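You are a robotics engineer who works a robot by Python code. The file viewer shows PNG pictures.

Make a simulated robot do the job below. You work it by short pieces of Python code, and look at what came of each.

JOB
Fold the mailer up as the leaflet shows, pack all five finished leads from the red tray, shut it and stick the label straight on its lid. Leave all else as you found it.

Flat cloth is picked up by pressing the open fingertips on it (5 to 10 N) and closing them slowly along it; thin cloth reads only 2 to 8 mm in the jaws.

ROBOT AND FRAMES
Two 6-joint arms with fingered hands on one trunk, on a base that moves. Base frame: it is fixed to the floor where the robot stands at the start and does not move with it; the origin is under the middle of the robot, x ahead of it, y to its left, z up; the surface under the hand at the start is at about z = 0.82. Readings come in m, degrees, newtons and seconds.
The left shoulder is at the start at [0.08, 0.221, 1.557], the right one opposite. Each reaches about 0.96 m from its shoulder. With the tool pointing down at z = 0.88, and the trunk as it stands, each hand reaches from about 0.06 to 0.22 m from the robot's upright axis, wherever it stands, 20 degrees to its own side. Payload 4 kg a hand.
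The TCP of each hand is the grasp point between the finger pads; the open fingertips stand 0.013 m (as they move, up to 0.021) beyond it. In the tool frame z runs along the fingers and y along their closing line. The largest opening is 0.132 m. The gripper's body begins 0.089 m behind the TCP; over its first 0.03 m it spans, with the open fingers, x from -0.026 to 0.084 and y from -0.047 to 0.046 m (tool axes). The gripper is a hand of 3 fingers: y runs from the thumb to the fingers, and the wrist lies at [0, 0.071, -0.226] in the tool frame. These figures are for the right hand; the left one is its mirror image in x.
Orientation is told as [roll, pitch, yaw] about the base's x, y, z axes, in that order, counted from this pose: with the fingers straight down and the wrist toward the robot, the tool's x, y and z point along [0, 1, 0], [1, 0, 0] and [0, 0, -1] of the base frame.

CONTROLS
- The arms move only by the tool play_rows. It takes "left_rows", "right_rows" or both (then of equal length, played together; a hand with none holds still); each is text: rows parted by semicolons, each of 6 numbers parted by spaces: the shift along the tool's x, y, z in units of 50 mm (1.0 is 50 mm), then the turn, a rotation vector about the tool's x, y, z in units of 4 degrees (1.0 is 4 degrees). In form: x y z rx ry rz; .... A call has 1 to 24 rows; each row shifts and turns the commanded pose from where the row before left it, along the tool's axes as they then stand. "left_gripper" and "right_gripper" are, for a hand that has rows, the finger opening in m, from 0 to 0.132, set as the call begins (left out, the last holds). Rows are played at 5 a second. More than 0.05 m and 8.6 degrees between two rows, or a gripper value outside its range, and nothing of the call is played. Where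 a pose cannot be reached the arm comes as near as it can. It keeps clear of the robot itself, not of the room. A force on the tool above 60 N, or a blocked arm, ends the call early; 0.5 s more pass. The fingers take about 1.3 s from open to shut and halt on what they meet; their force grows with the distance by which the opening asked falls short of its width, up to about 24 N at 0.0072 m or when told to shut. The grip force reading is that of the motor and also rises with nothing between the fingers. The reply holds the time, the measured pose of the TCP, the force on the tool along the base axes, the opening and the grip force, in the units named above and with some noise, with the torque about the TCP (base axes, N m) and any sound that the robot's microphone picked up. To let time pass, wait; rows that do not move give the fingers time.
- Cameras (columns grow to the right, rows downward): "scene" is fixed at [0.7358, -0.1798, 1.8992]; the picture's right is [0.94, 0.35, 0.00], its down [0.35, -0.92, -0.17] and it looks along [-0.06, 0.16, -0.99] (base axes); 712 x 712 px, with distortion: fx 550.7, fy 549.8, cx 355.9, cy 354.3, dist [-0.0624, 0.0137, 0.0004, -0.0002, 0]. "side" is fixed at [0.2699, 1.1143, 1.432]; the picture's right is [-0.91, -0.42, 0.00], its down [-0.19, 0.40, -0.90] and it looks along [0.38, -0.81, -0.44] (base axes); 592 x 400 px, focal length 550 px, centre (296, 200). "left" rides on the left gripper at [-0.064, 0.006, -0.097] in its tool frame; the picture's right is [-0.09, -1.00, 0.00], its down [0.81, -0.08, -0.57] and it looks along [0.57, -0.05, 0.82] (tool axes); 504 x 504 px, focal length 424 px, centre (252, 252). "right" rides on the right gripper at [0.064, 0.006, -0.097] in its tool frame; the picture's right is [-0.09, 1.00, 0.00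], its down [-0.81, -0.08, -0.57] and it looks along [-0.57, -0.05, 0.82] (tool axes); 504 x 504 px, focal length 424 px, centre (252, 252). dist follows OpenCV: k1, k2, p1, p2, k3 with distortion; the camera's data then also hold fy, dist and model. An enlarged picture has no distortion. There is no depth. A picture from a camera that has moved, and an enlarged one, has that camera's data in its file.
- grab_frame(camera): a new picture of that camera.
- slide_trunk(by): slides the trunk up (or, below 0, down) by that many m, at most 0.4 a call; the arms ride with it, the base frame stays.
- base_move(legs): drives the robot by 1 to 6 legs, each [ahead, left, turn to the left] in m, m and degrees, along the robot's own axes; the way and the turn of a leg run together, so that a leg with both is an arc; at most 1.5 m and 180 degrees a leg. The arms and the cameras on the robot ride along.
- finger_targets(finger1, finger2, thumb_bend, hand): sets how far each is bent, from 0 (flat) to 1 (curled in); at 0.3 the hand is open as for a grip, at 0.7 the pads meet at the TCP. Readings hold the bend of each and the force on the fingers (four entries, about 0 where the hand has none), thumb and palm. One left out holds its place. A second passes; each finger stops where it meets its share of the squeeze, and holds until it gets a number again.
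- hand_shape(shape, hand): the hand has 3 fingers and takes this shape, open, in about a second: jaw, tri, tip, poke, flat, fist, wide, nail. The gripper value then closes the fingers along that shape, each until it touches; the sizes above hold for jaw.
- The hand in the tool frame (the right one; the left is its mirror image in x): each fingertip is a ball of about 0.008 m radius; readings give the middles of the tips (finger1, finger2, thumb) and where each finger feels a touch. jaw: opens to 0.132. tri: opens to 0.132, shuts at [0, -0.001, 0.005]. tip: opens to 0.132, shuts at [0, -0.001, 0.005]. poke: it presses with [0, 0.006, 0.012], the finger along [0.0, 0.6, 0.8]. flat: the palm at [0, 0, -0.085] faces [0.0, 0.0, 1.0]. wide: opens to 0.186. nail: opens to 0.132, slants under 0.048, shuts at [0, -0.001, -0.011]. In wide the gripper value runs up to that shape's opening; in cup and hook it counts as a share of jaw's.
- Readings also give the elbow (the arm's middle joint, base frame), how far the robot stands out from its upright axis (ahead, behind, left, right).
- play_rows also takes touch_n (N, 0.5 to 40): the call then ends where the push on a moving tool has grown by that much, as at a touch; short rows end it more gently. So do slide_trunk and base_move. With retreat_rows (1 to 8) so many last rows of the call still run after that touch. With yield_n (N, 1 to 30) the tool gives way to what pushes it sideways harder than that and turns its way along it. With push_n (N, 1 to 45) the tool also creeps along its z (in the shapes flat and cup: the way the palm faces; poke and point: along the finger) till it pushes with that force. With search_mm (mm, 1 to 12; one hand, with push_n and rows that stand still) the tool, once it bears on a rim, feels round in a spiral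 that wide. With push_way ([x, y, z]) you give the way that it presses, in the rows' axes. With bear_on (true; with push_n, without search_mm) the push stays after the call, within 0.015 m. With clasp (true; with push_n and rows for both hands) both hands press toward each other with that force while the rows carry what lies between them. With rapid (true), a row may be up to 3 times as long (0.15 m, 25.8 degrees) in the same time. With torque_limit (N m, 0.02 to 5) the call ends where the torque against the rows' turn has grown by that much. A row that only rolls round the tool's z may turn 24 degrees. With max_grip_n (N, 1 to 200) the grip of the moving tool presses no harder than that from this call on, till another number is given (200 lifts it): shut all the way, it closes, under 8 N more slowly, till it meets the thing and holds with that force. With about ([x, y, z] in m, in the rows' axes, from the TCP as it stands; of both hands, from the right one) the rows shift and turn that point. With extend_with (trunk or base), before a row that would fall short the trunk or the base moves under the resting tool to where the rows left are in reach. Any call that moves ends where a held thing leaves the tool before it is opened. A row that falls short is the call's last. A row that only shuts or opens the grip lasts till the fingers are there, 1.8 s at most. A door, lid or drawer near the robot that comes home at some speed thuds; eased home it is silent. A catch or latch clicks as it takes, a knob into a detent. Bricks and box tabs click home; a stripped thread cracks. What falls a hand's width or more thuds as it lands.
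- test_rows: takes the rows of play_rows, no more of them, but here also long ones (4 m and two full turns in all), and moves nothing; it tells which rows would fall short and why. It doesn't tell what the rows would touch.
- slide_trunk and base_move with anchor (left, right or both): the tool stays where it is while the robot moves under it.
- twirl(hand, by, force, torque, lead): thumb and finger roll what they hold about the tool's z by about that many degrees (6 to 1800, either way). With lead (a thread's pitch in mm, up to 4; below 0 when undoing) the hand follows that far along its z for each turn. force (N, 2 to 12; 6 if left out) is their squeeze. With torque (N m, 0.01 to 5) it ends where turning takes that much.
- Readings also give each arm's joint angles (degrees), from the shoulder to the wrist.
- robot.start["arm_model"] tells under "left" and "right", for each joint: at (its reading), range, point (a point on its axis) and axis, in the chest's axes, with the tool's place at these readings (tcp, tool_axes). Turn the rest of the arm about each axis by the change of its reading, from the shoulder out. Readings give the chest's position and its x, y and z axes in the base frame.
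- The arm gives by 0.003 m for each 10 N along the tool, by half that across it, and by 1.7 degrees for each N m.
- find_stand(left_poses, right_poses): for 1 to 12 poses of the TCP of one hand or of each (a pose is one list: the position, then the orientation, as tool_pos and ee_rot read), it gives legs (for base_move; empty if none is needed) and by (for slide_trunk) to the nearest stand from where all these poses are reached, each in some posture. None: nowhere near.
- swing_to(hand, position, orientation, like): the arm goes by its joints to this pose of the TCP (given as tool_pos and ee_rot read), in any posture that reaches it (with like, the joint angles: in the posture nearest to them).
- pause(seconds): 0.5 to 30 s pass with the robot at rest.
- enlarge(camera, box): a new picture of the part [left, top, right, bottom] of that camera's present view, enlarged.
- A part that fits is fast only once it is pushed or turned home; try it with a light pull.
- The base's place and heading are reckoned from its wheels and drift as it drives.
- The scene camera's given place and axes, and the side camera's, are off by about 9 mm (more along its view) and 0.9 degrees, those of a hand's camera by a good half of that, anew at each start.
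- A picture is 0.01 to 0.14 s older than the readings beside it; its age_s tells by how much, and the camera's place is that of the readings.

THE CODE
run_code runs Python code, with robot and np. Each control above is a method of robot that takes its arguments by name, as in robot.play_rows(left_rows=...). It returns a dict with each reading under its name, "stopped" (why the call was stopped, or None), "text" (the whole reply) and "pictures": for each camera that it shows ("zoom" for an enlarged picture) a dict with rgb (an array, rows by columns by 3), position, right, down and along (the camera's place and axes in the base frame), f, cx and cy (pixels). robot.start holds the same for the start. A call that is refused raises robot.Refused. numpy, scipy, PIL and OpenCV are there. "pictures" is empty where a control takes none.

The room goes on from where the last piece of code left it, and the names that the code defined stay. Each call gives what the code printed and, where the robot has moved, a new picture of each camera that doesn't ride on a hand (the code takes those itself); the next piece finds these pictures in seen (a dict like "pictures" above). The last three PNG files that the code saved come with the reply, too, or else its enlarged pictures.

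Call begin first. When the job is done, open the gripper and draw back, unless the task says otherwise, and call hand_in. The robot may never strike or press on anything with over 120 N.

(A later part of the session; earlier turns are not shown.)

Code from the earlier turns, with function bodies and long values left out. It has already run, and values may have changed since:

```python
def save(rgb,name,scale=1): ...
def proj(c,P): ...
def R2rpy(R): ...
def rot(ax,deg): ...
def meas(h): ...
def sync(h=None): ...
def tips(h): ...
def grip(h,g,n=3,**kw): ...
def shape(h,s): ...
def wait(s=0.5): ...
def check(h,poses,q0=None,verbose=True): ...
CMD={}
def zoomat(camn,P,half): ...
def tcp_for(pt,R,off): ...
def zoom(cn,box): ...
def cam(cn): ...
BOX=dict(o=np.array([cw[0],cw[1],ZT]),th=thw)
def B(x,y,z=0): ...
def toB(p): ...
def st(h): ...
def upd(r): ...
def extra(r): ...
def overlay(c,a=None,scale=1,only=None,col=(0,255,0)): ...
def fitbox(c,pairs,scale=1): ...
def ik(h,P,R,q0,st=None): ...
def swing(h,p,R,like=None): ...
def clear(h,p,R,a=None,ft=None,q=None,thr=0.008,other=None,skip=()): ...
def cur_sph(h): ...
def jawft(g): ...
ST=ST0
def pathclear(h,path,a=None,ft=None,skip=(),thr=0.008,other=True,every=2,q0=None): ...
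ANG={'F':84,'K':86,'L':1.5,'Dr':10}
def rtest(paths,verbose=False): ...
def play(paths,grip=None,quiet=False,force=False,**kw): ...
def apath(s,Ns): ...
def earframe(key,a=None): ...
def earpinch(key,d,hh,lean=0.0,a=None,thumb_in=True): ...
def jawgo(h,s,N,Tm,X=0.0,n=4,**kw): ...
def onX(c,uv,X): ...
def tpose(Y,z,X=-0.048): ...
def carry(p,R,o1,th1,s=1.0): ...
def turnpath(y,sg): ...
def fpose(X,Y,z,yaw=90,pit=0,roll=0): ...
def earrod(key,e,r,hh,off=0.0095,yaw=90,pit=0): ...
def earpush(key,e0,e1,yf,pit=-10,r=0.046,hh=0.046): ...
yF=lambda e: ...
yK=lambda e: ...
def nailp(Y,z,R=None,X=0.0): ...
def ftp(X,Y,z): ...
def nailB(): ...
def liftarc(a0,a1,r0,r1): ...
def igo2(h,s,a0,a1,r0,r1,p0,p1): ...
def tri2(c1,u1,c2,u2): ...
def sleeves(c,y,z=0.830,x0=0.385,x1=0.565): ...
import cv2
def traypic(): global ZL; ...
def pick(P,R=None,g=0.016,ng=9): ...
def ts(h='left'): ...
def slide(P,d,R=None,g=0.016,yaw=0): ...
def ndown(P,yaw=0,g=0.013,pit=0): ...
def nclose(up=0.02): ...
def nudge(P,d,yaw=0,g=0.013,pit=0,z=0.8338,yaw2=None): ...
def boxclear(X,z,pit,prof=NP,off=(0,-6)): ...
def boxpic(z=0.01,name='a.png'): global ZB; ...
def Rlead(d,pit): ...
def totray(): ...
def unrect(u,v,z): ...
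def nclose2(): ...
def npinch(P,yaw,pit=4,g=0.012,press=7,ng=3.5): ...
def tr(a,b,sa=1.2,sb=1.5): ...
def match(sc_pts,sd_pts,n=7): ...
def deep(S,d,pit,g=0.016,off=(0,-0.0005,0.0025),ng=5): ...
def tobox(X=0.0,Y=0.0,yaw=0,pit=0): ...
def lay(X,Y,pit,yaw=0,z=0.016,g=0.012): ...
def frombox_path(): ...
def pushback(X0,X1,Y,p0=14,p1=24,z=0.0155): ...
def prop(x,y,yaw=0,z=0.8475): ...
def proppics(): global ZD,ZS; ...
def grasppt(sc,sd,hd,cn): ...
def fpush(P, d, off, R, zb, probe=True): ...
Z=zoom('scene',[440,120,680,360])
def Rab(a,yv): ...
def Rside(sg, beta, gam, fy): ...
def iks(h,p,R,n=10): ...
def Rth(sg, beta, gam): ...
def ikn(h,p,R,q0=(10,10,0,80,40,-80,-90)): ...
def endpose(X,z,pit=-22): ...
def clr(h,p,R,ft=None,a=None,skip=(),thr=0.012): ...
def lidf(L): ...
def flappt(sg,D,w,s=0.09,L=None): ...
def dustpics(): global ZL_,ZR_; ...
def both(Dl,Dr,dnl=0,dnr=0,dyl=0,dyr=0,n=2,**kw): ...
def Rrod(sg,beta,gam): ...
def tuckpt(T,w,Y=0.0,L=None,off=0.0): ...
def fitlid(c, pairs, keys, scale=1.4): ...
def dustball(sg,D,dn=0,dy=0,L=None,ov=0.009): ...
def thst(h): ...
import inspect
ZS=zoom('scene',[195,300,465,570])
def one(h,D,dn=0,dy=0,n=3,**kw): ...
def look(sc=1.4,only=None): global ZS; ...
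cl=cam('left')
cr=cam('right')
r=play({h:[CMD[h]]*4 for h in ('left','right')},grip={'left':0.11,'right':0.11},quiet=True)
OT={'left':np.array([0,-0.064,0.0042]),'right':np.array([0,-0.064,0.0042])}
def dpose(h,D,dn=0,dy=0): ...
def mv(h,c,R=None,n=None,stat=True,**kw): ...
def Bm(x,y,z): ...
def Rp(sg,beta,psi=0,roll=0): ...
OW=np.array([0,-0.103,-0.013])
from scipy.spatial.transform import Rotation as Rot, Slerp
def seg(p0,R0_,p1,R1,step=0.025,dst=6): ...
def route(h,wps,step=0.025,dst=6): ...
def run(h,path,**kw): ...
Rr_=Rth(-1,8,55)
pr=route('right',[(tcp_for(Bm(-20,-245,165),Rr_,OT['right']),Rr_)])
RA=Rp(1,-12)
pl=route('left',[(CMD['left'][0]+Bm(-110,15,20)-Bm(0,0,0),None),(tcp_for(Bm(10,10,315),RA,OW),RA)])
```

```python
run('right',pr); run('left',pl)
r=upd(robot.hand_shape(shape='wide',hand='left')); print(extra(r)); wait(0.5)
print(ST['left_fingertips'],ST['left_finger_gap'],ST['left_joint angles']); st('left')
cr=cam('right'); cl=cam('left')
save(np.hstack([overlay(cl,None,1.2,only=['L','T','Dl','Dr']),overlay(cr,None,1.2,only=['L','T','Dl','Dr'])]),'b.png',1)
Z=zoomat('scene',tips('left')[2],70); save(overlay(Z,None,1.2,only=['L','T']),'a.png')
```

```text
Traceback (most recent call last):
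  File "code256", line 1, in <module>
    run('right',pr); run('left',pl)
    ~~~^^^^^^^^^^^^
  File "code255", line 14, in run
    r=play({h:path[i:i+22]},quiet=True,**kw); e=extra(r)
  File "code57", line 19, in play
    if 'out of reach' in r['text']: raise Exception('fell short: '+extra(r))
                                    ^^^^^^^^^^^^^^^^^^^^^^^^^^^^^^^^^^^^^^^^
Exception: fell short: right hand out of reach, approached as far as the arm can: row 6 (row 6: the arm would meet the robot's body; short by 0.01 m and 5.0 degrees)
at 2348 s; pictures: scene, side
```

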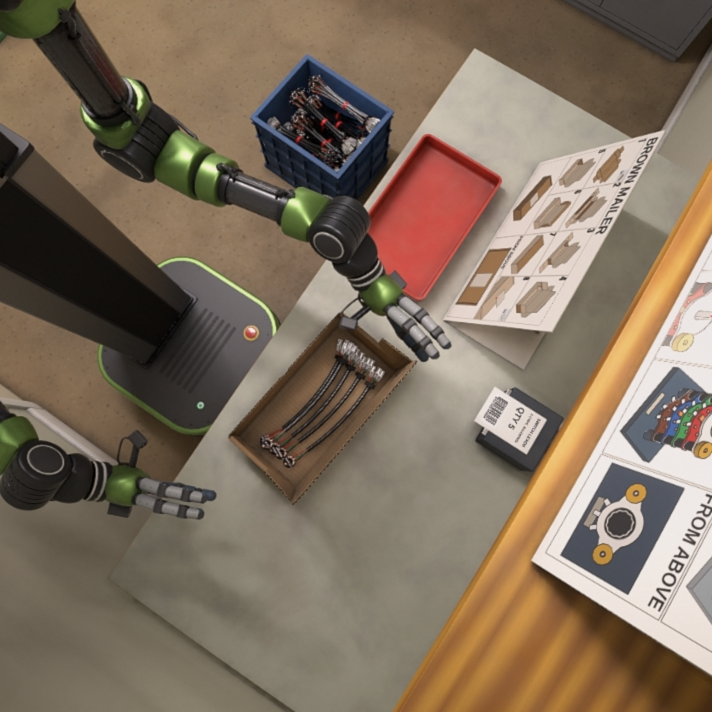

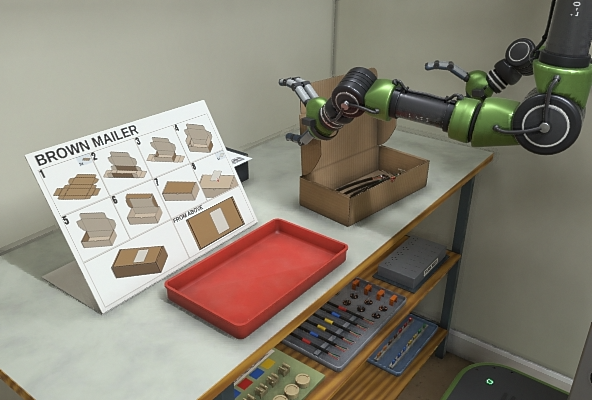

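```python
wait(0.5); sync('right'); print(ST['right_joint angles'])
pl=route('left',[(CMD['left'][0]+Bm(-90,0,30)-Bm(0,0,0),None),(tcp_for(Bm(10,10,315),RA,OW),RA)])
pathclear('left',pl,ft=jawft(0.11)); print(len(pl)); print(rtest({'left':pl})[:300])
```

```text
[13.6, -30.4, 0.0, 120.3, 28.6, -56.9, -44.7]
path left err 0 qmin [  8. -19.   0. 102.  21. -65. -34.] qmax [ 17.  -9.   0. 117. 105. -56. -21.] {}
20
every row is in reach
left fingertips at the last pose, as now bent (base frame): [[0.727, 0.041, 1.15], [0.732, 0.04, 1.126], [0.685, -0.078, 1.138]]
at 2349 s; pictures: scene, side
```

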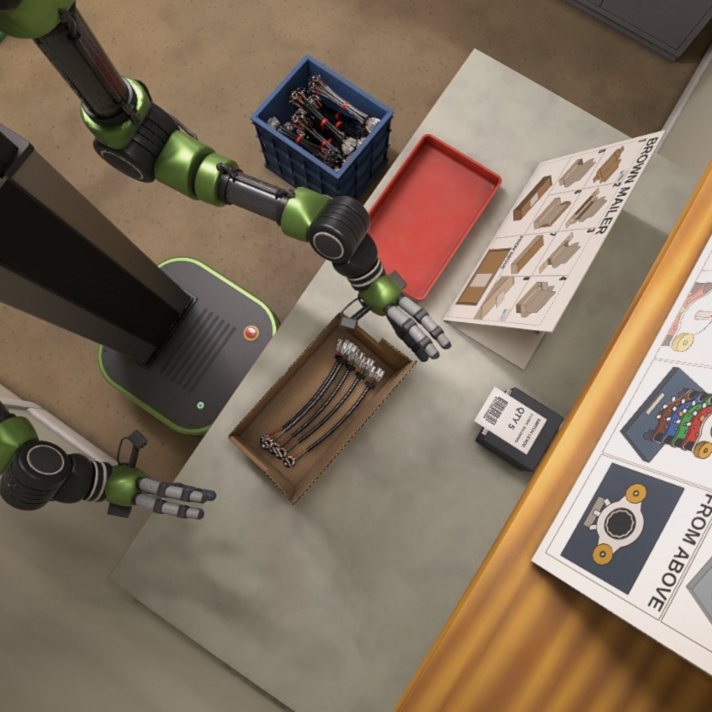

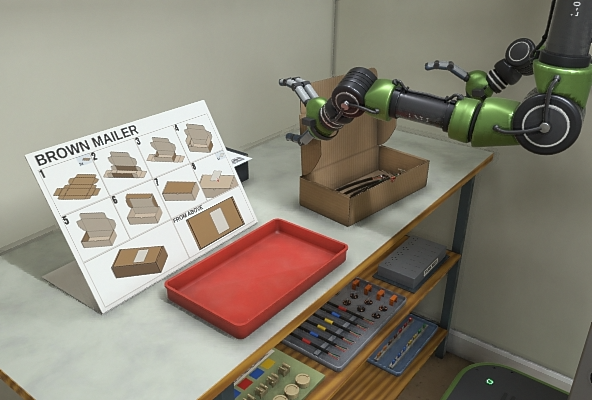

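```python
run('left',pl)
r=upd(robot.hand_shape(shape='wide',hand='left')); print(extra(r)); wait(0.5)
print(ST['left_fingertips'],ST['left_finger_gap'],ST['left_joint angles']); st('left')
def hands(sc=1.2,only=['L','T','Dl','Dr']):
    global cl,cr
    cr=cam('right'); cl=cam('left')
    save(np.hstack([overlay(cl,None,sc,only=only),overlay(cr,None,sc,only=only)]),'b.png',1)
hands()
Z=zoomat('scene',tips('left')[2],70); save(overlay(Z,None,1.2,only=['L','T']),'a.png')
```

```text
[[-0.0121, 0.1013, -0.0122], [0.0115, 0.1018, -0.0132], [-0.0001, -0.1032, -0.0145]] 0.1852 [8.1, -18.8, 0.0, 102.5, 104.8, -58.1, -21.1]
l tips [[8.4, 212.8, 326.0], [12.3, 213.3, 302.7], [8.8, 8.3, 313.8]] F [ 0.4 -0.2  0.4] ff [0.1, 0.0, 0.0, 0.0, 0.0, 0.1] touch None
at 2355 s; pictures: scene, side, b.png, a.png
```

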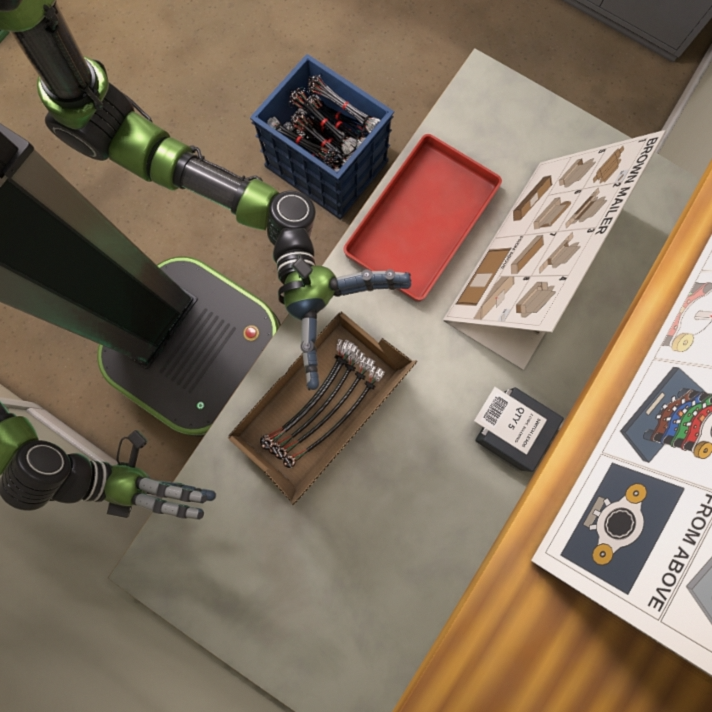

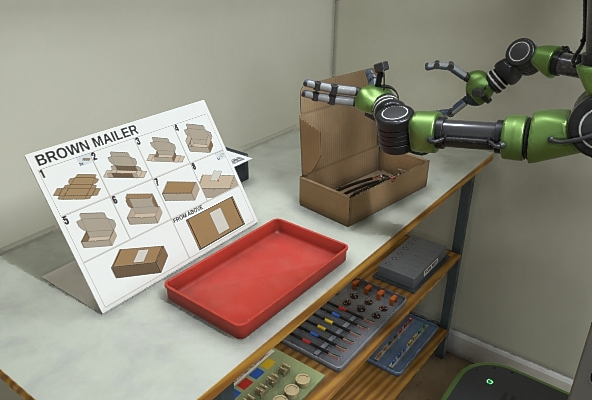

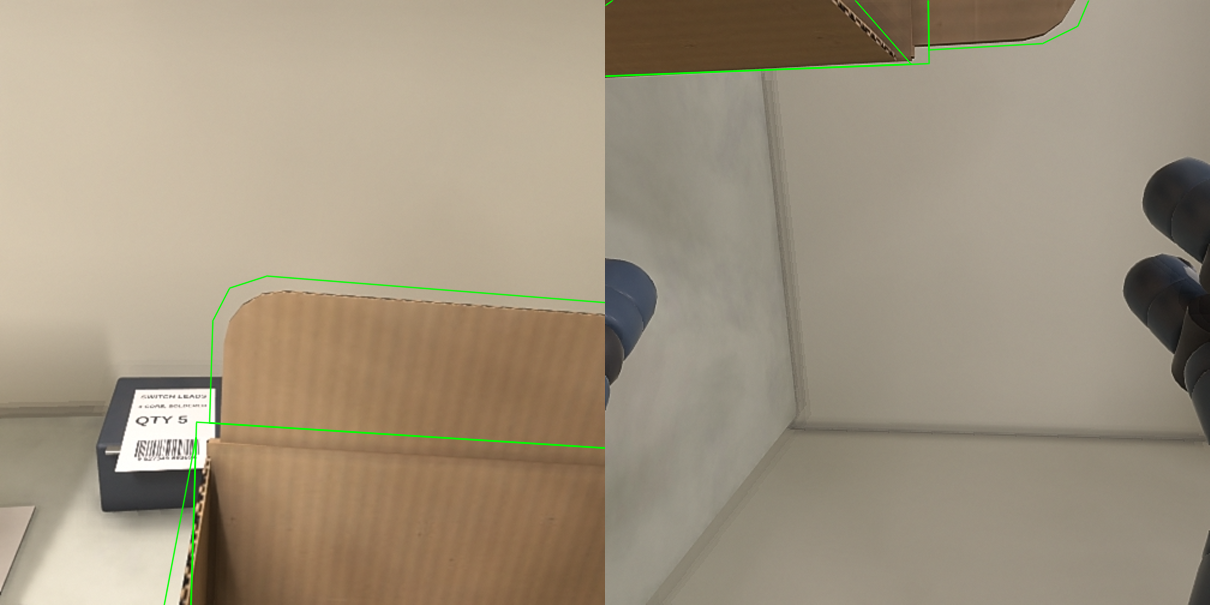

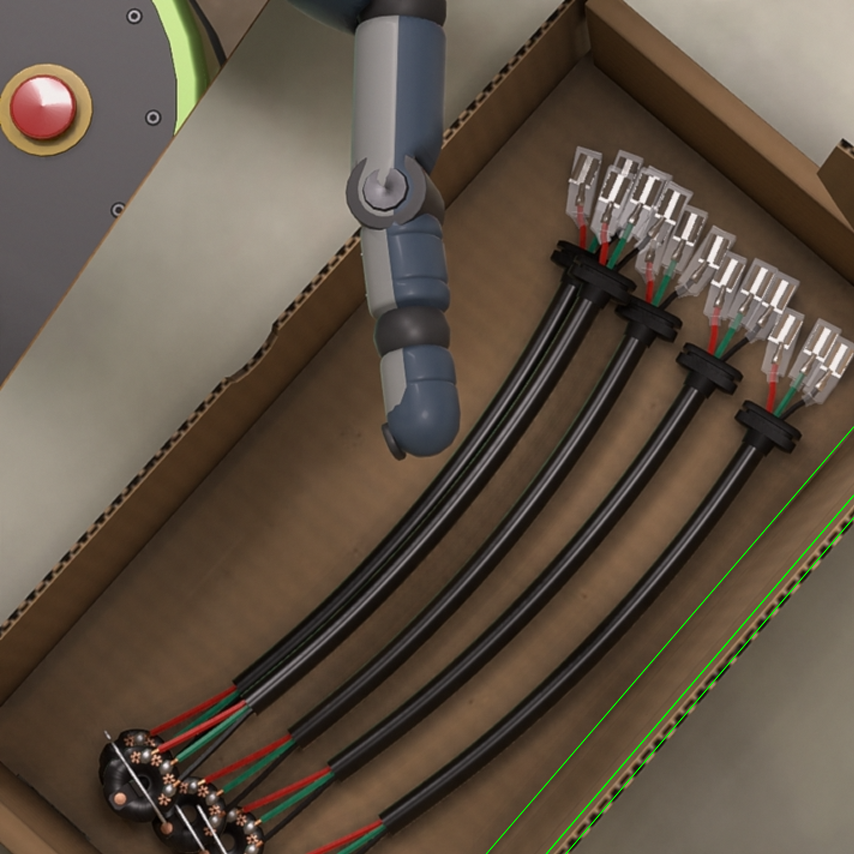

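```python
r=play({'left':[CMD['left']]*4},grip={'left':0.15},quiet=True); print(extra(r)); wait(0.5)
print(ST['left_fingertips'],ST['left_finger_gap'],ST['left_shape'])
OT['left']=np.array(ST['left_fingertips'][2]); OT['left'][0]=0
print((tuckpt(ANG['T'],0.066)*1000).round(1))
RA=Rp(1,-10,psi=0)
mv('left',Bm(60,25,312),RA,stat=False)
mv('left',Bm(107,25,308),RA,stat=False); st('left')
hands()
Z=zoomat('scene',tips('left')[2],70); im=overlay(Z,None,1.2,only=['L','T']).copy(); cv2.circle(im,tuple(np.int32(proj(Z,tips('left')[2])[0]*1.2)),4,(255,0,255),-1); save(im,'a.png')
```

```text
[[-0.0116, 0.0836, -0.0002], [0.0112, 0.0834, 0.0002], [0.0, -0.0839, -0.0012]] 0.149 wide
[ 98.1   0.  290.4]
l tips [[104.7, 191.7, 318.5], [109.1, 191.6, 296.2], [106.2, 24.3, 306.6]] F [-0.1  0.7 -0.2] ff [0.0, 0.0, 0.0, 0.1, 0.0, 0.0] touch None
at 2361 s; pictures: scene, side, b.png, a.png
```

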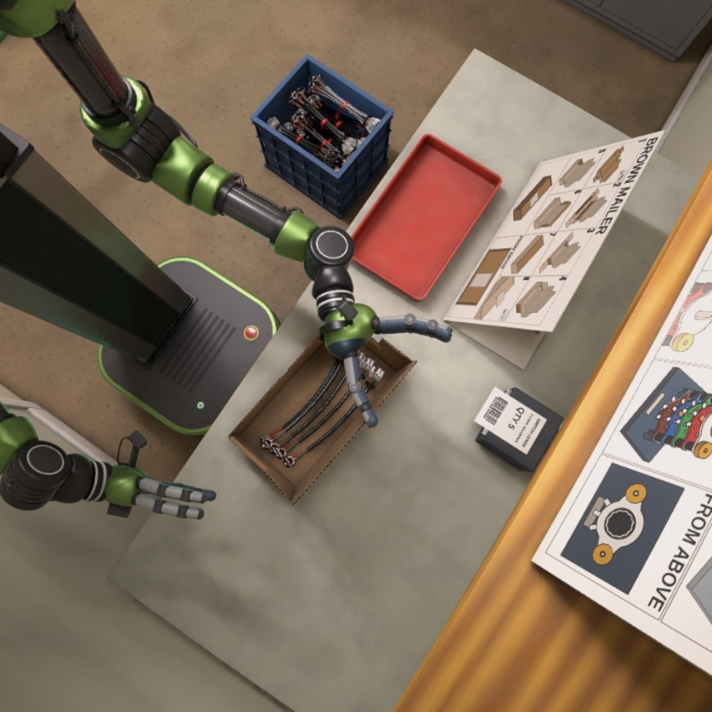

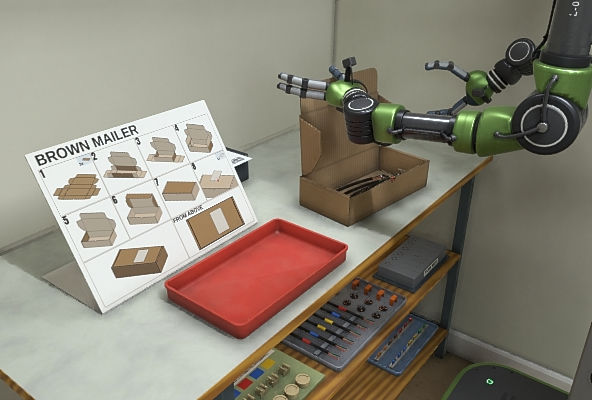

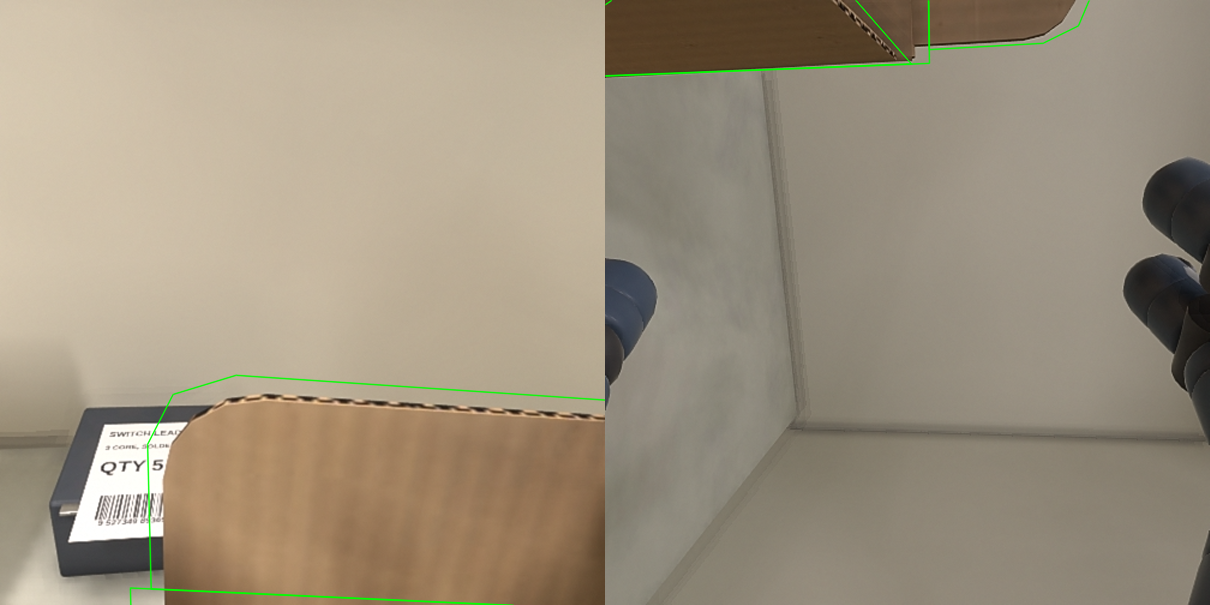

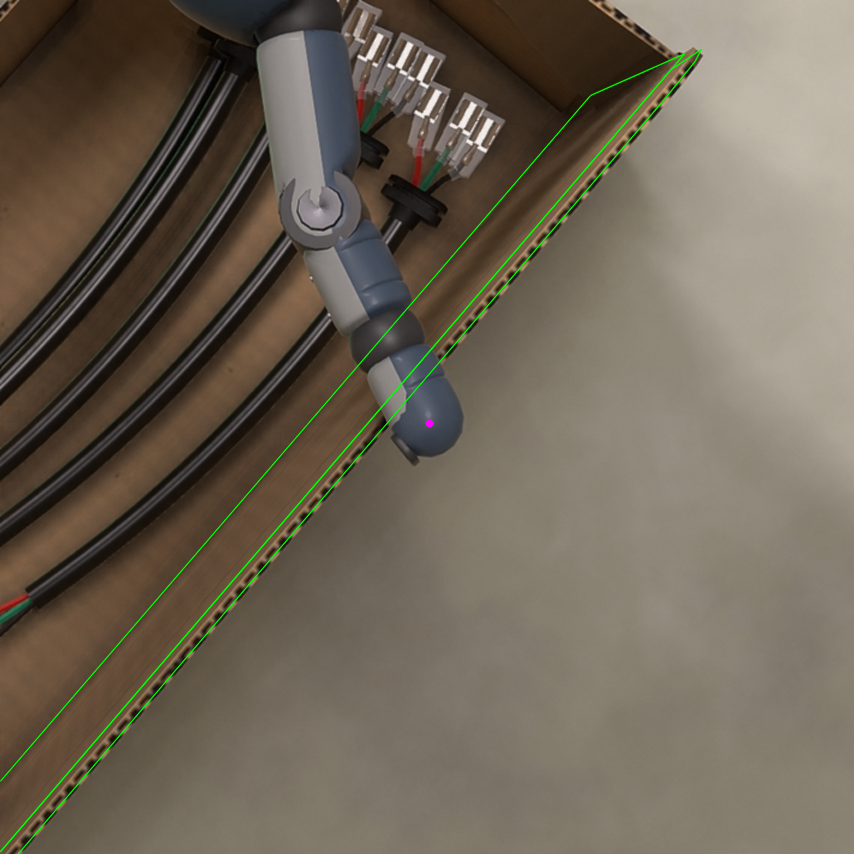

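```python
def rodball(L,T,press=0.0,Y=0.025,ov=0.009):
    P=tuckpt(T,0.066,Y,L); g=np.radians(10); ax=np.array([np.cos(g),0,np.sin(g)]); nn=np.array([-np.sin(g),0,np.cos(g)])
    return B(*(P+ov*ax+(0.009-press)*nn))
print((toB(rodball(-5.8,2))*1000).round(1))
mv('left',rodball(-5.8,2,0.0),stat=False); thst('left')
mv('left',rodball(-5.8,2,0.002),stat=False); thst('left')
```

```text
[105.8  25.  300.8]
l th [106.1, 25.1, 299.8] F [ 0.3 -0.3  0.7] ff [0.0, 0.0] 0.4 n [-8.0, 4.0, -10.9] tool [9.3, 4.0, -9.8]
l th [106.6, 24.9, 298.6] F [-0.9 -0.4  1.8] ff [0.1, 0.0] 1.7 n [-6.5, 3.1, -8.7] tool [7.4, 3.2, -7.9]
at 2364 s; pictures: scene, side
```

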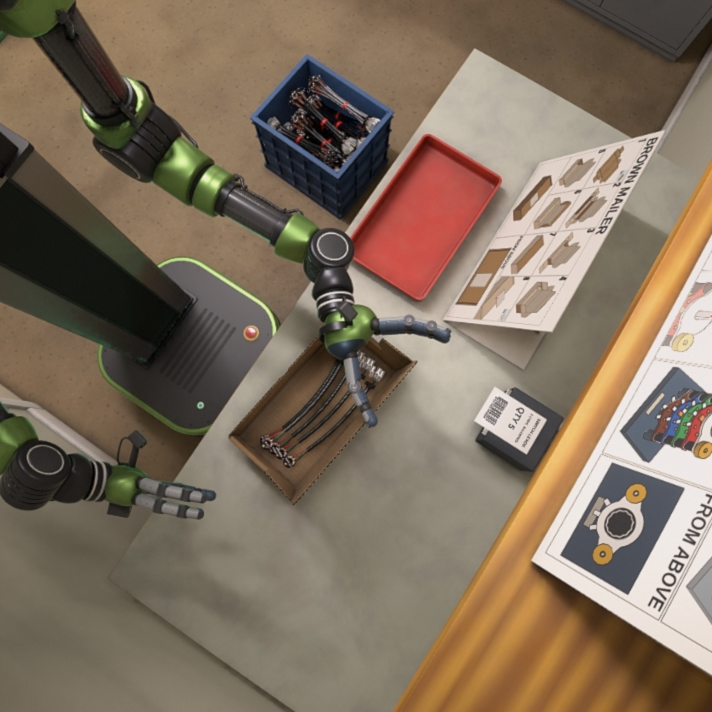

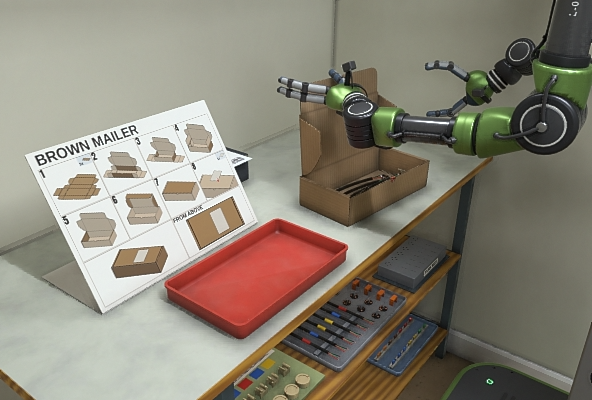

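```python
def tl(pts,n=2):
    for L_,T_,pr_ in pts:
        mv('left',rodball(L_,T_,pr_),n=n,stat=False); print((L_,T_,pr_),end=' '); thst('left')
    ANG['L'],ANG['T']=L_,T_
tl([(-5.8,2,0.004),(-1,3,0.0045),(4,4,0.005),(8,6,0.005)])
hands(); ZS=zoom('scene',[195,300,465,570]); save(overlay(ZS,None,1.4,only=['F','K','L','T','Dl','Dr']),'a.png',1)
```

```text
(-5.8, 2, 0.004) l th [105.0, 25.3, 299.8] F [-0.5  1.6  3.5] ff [0.1, 0.0] 4.0 n [-7.0, 4.0, -9.2] tool [7.8, 4.1, -8.5]
(-1, 3, 0.0045) l th [86.5, 23.4, 299.5] F [0.3 1.7 4.2] ff [0.1, 0.0] 4.0 n [-6.2, 3.1, -8.8] tool [7.5, 3.2, -7.6]
(4, 4, 0.005) l th [67.3, 22.3, 298.8] F [0.7 1.1 2.9] ff [0.0, 0.0] 3.1 n [-5.7, 4.2, -8.7] tool [7.9, 3.3, -6.8]
(8, 6, 0.005) l th [48.5, 24.4, 295.7] F [-0.5 -0.2  4. ] ff [0.0, 0.0] 4.0 n [-4.3, 3.3, -7.4] tool [6.4, 2.8, -5.8]
at 2369 s; pictures: scene, side, b.png, a.png
```

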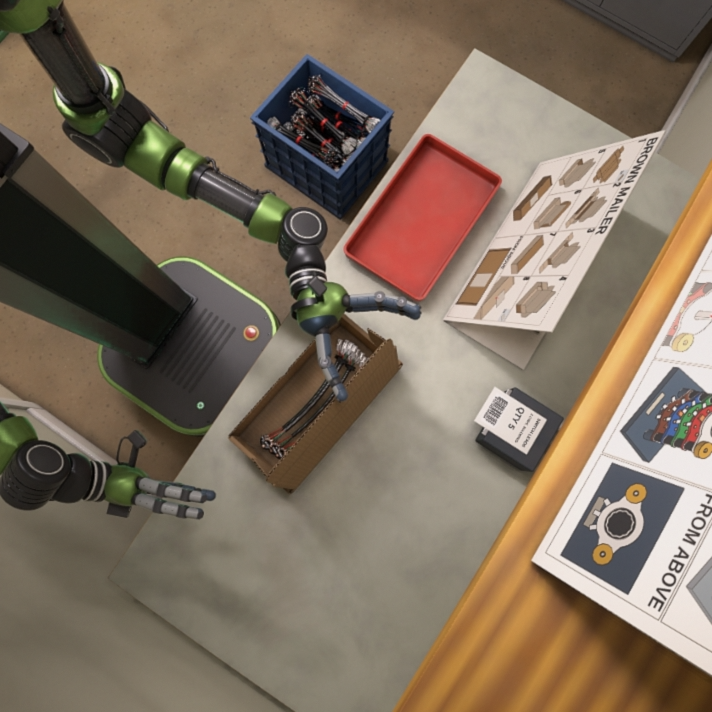

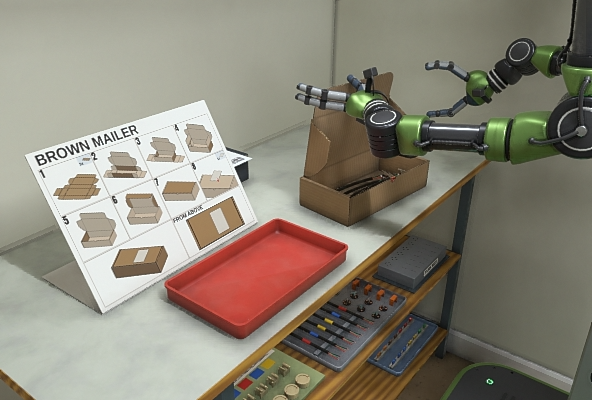

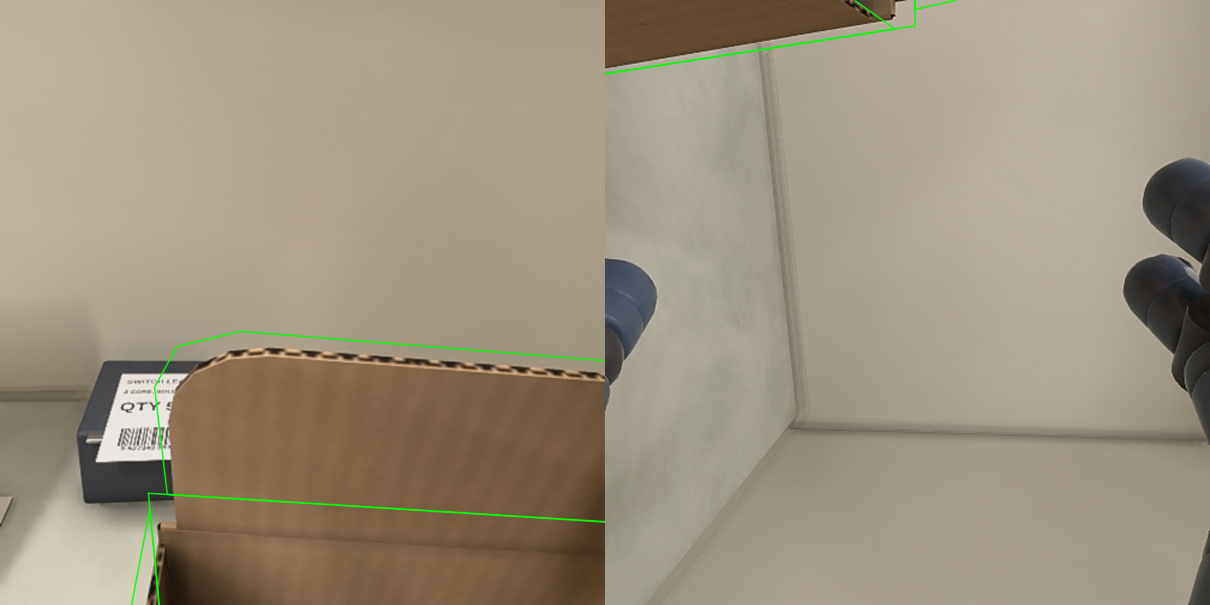

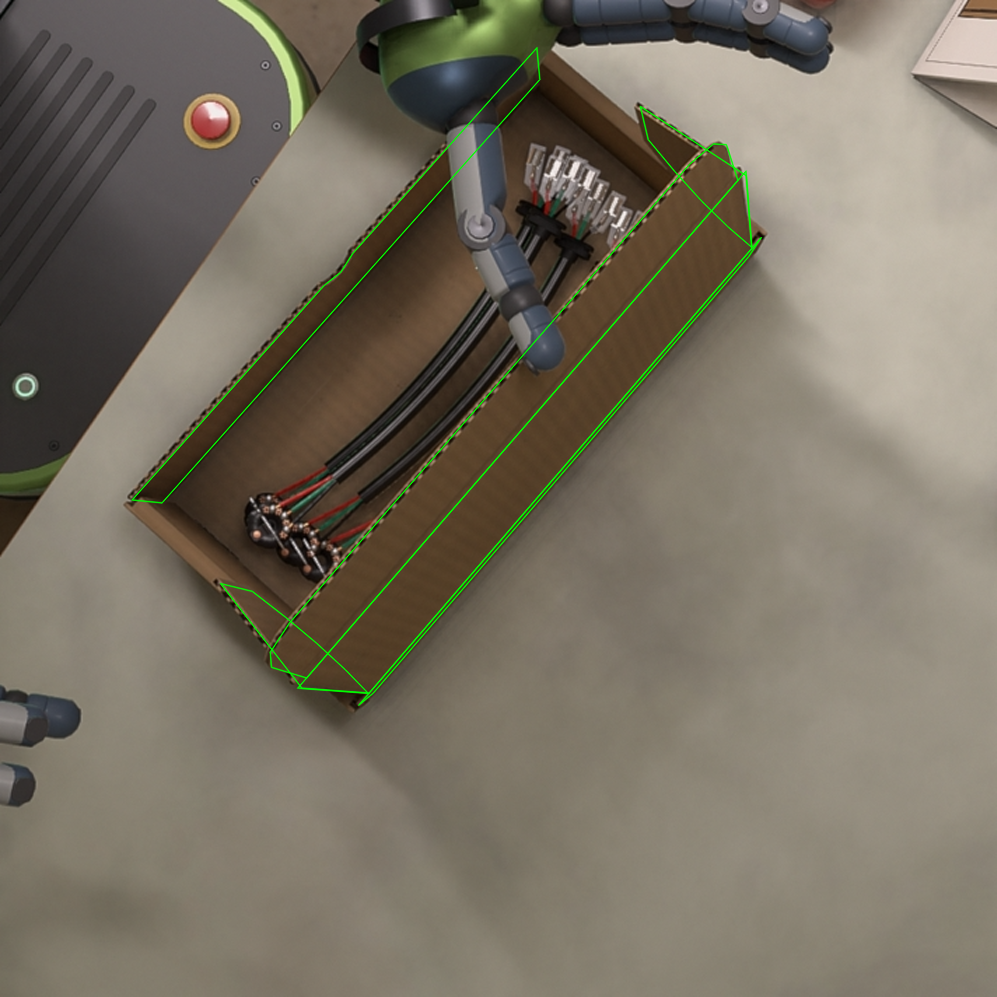

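```python
tl([(7,12,0.008),(6,20,0.010),(5,30,0.010)])
hands(); ZS=zoom('scene',[195,300,465,570]); save(overlay(ZS,None,1.4,only=['F','K','L','T','Dl','Dr']),'a.png',1)
```

```text
(7, 12, 0.008) l th [45.2, 23.8, 294.9] F [-0.5  0.5 10.1] ff [0.0, 0.1] 10.2 n [-4.9, 2.2, -7.1] tool [5.9, 1.9, -6.3]
(6, 20, 0.01) l th [39.2, 23.3, 294.7] F [-2.5  1.  13.9] ff [0.1, 0.0] 14.8 n [-4.4, 2.8, -7.0] tool [5.9, 2.5, -5.8]
(5, 30, 0.01) l th [32.0, 22.7, 292.7] F [-2.6  1.8 17.5] ff [0.0, 0.0] 18.1 n [-3.0, 2.3, -6.4] tool [5.5, 2.1, -4.3]
at 2373 s; pictures: scene, side, b.png, a.png
```

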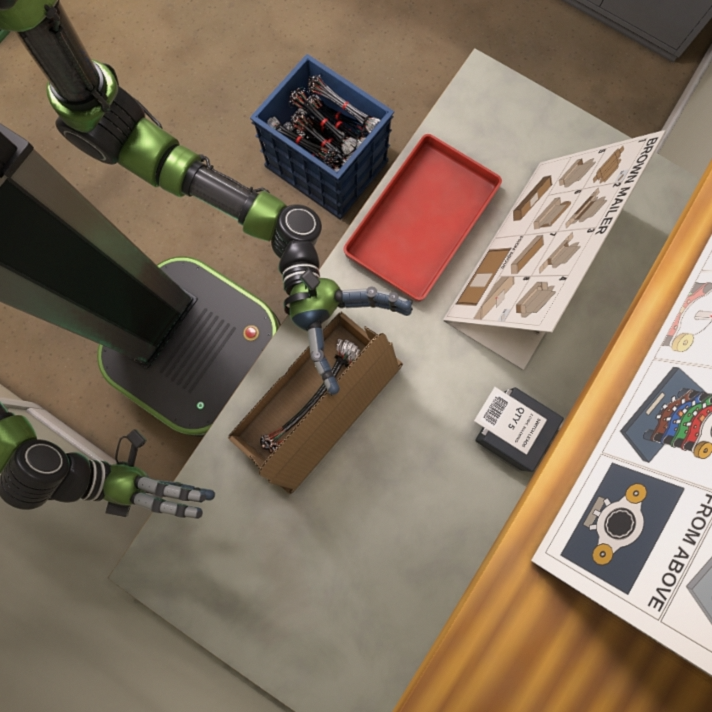

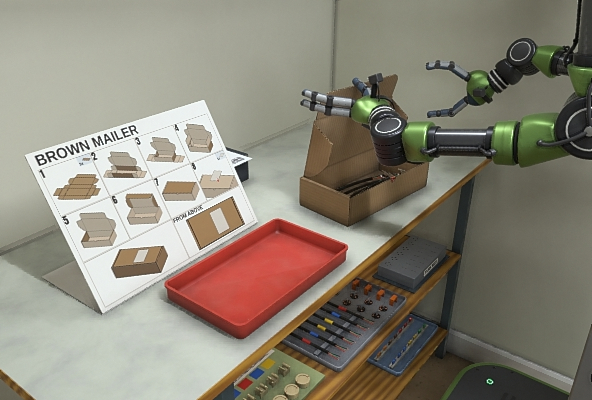

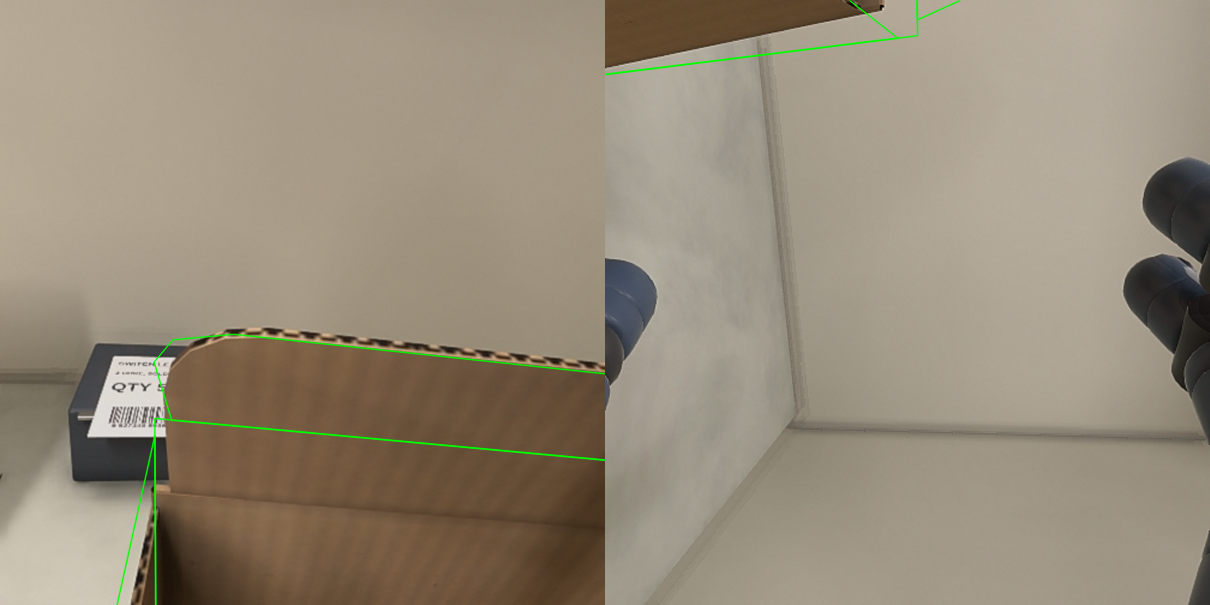

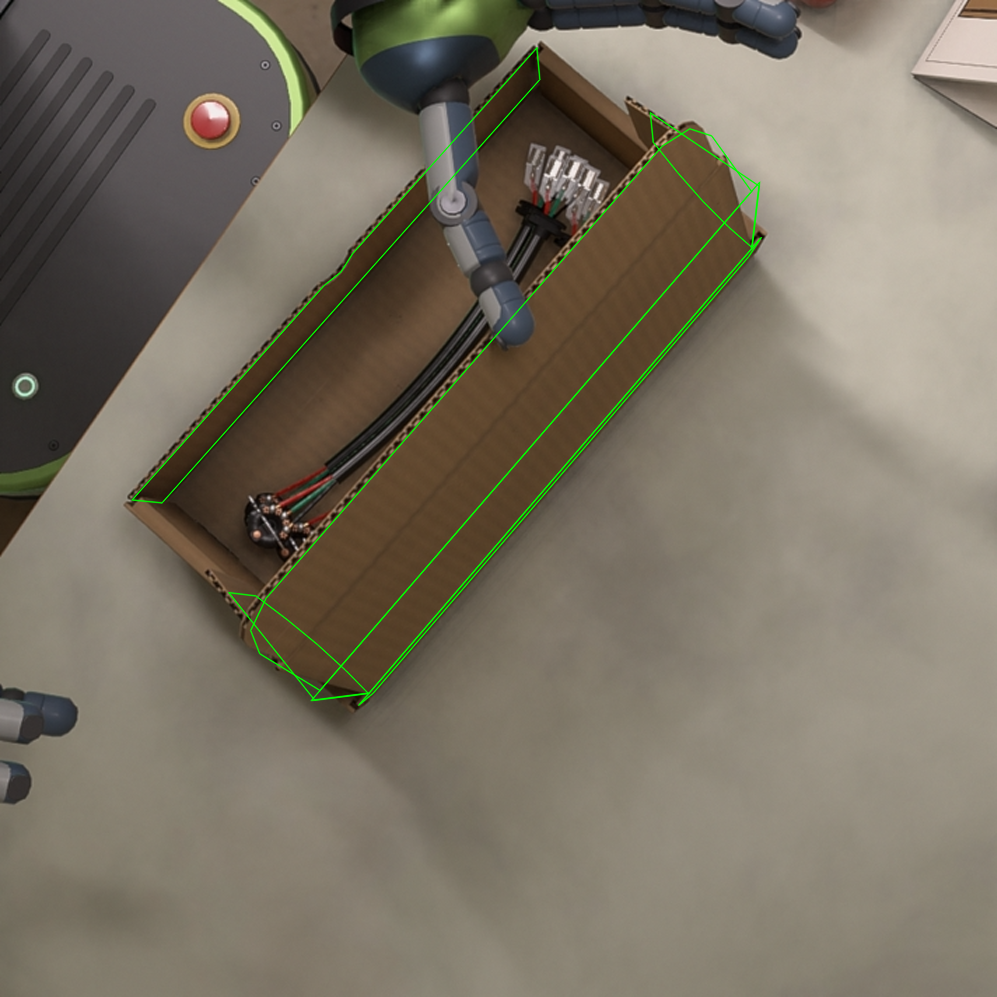

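```python
fitlid(ZS,[(lambda:flappt(1,0,0,0.150),(724,160)),(lambda:flappt(-1,0,0,0.150),(277,666))],['L'])
for T_ in (0,5,10,15):
    print(T_,((proj(ZS,np.array([B(*tuckpt(T_,0.066,y)) for y in (-0.1,0,0.1)]))+0.5)*1.4-0.5).round(0).tolist(),(tuckpt(T_,0.066)*1000).round(1))
r=wait(1.0); print(ST['left_mean force'] if 'left_mean force' in ST else '', ST['left_moment']); thst('left')
Z=zoom('side',[280,50,440,210]); save(Z['rgb'],'c.png',1.2)
print(R2rpy(meas('left')[1]),R2rpy(CMD['left'][1]))
```

```text
{'L': 12.5} [ 1.  -5.4  0.7  2.8]
0 [[308.0, 563.0], [475.0, 373.0], [636.0, 189.0]] [ 32.1   0.  286.8]
5 [[299.0, 554.0], [465.0, 364.0], [626.0, 181.0]] [ 26.5   0.  285.3]
10 [[289.0, 545.0], [455.0, 356.0], [615.0, 173.0]] [ 21.1   0.  283.4]
15 [[280.0, 536.0], [446.0, 348.0], [606.0, 166.0]] [ 15.9   0.  281. ]
[-2.41, 2.33, 17.77] [-1.43, 0.28, -0.28]
l th [32.1, 22.7, 292.7] F [-2.5  2.4 18.3] ff [0.1, 0.0] 17.9 n [-3.0, 2.5, -6.5] tool [5.6, 2.3, -4.4]
[-100.8    2.5   82. ] [-100.        0.       82.3543]
at 2374 s; pictures: scene, side, c.png
```

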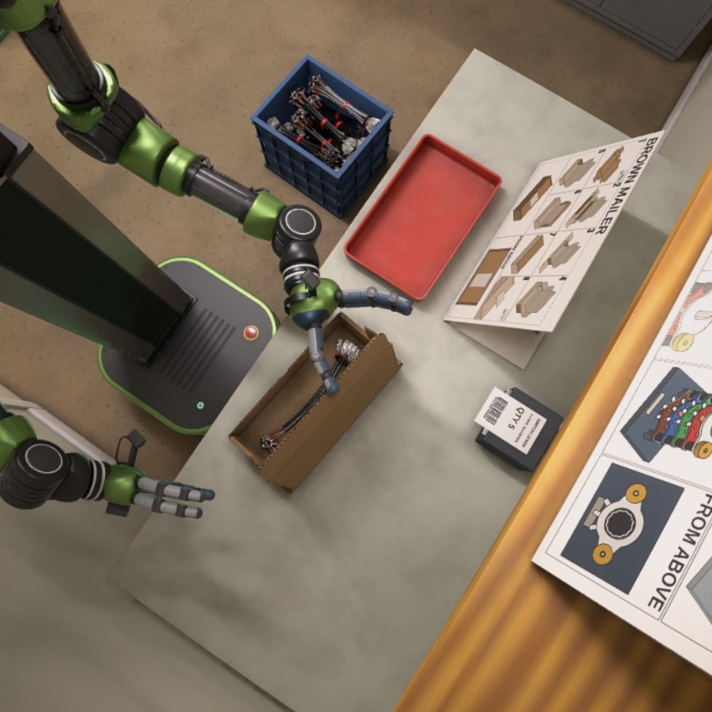

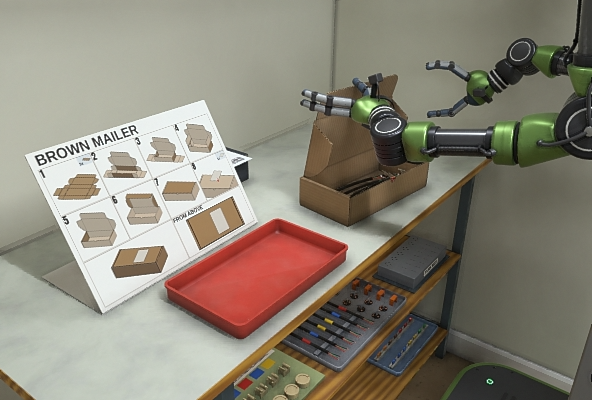

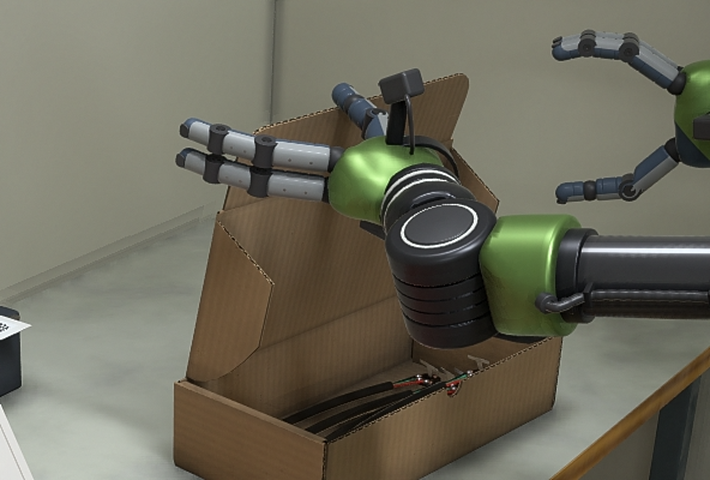

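```python
def ballcmd(h): return CMD[h][0]+CMD[h][1]@np.array(OT[h])
for i in range(3):
    c=toB(ballcmd('left'))*1000+np.array([0.0,0,-2.0])
    mv('left',Bm(*c),n=1,stat=False); print(c.round(1),end=' '); thst('left')
    if ST['left_finger forces'][4]>24.5: break
Z=zoom('side',[280,50,440,210]); save(Z['rgb'],'c.png',1.2)
```

```text
[ 37.  25. 278.] l th [31.7, 24.5, 292.9] F [-3.3  2.3 20.3] ff [0.0, 0.0] 21.1 n [-3.1, 0.9, -7.1] tool [5.7, 1.5, -4.8]
[ 37.  25. 276.] l th [34.0, 24.2, 292.4] F [-3.3  2.3 23.6] ff [0.0, 0.0] 23.7 n [-3.9, 2.5, -7.4] tool [6.5, 2.3, -4.5]
[ 37.  25. 274.] l th [34.0, 23.2, 281.0] F [-3.2  1.6 11. ] ff [0.1, 0.0] 12.5 n [-3.7, 1.1, -6.9] tool [6.0, 1.3, -4.5]
at 2378 s; pictures: scene, side, c.png
```

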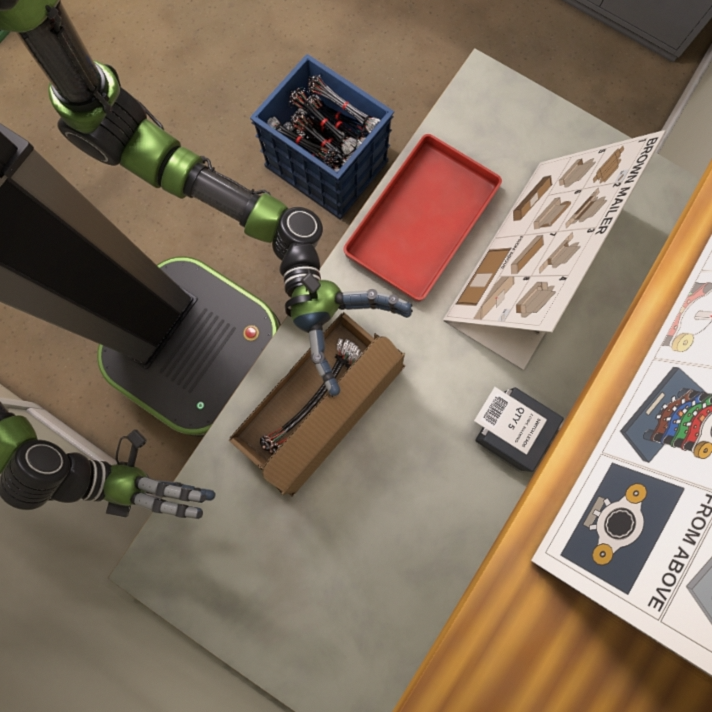

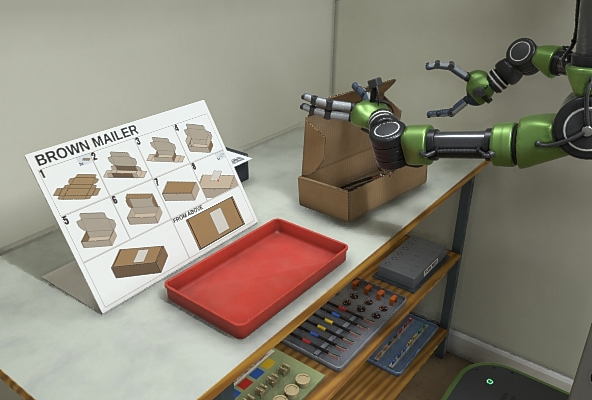

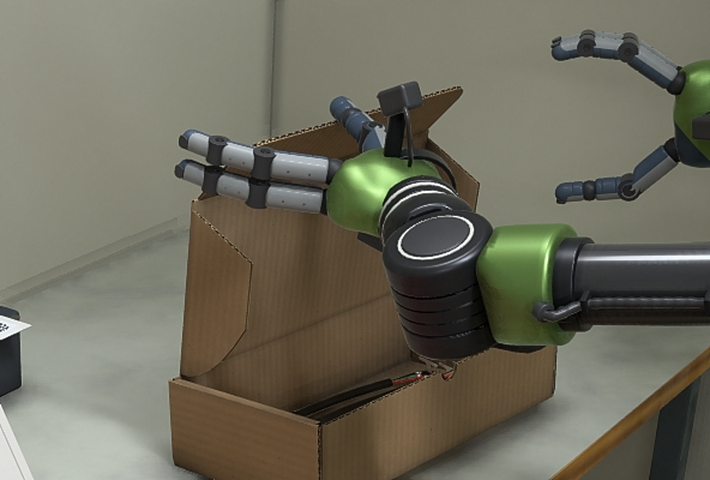

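```python
for a in [(2,54,0.005),(6,62,0.004),(8,72,0.004)]: print((toB(rodball(*a))*1000).round(1))
tl([(3,52,0.006),(6,60,0.005),(8,70,0.004)],n=3)
Z=zoom('side',[280,50,440,210]); save(Z['rgb'],'c.png',1.2)
ZS=zoom('scene',[195,300,465,570]); save(overlay(ZS,None,1.4,only=['F','K','L','T','Dl','Dr']),'a.png',1)
```

```text
[ 26.9  25.  268.3]
[  9.7  25.  256.6]
[  0.6  25.  242.7]
(3, 52, 0.006) l th [21.9, 23.7, 272.6] F [-1.4  0.7  8.9] ff [0.0, 0.0] 9.2 n [-4.6, 1.9, -7.0] tool [5.9, 2.0, -5.4]
(6, 60, 0.005) l th [7.9, 21.9, 261.4] F [-2.2  1.1  6.2] ff [0.1, 0.1] 6.8 n [-3.3, 2.1, -7.7] tool [7.1, 2.1, -5.5]
(8, 70, 0.004) l th [-1.7, 22.0, 247.9] F [-1.7  1.8  5.7] ff [0.1, 0.1] 5.4 n [-3.0, 3.9, -7.8] tool [6.9, 2.5, -5.0]
at 2383 s; pictures: scene, side, c.png, a.png
```

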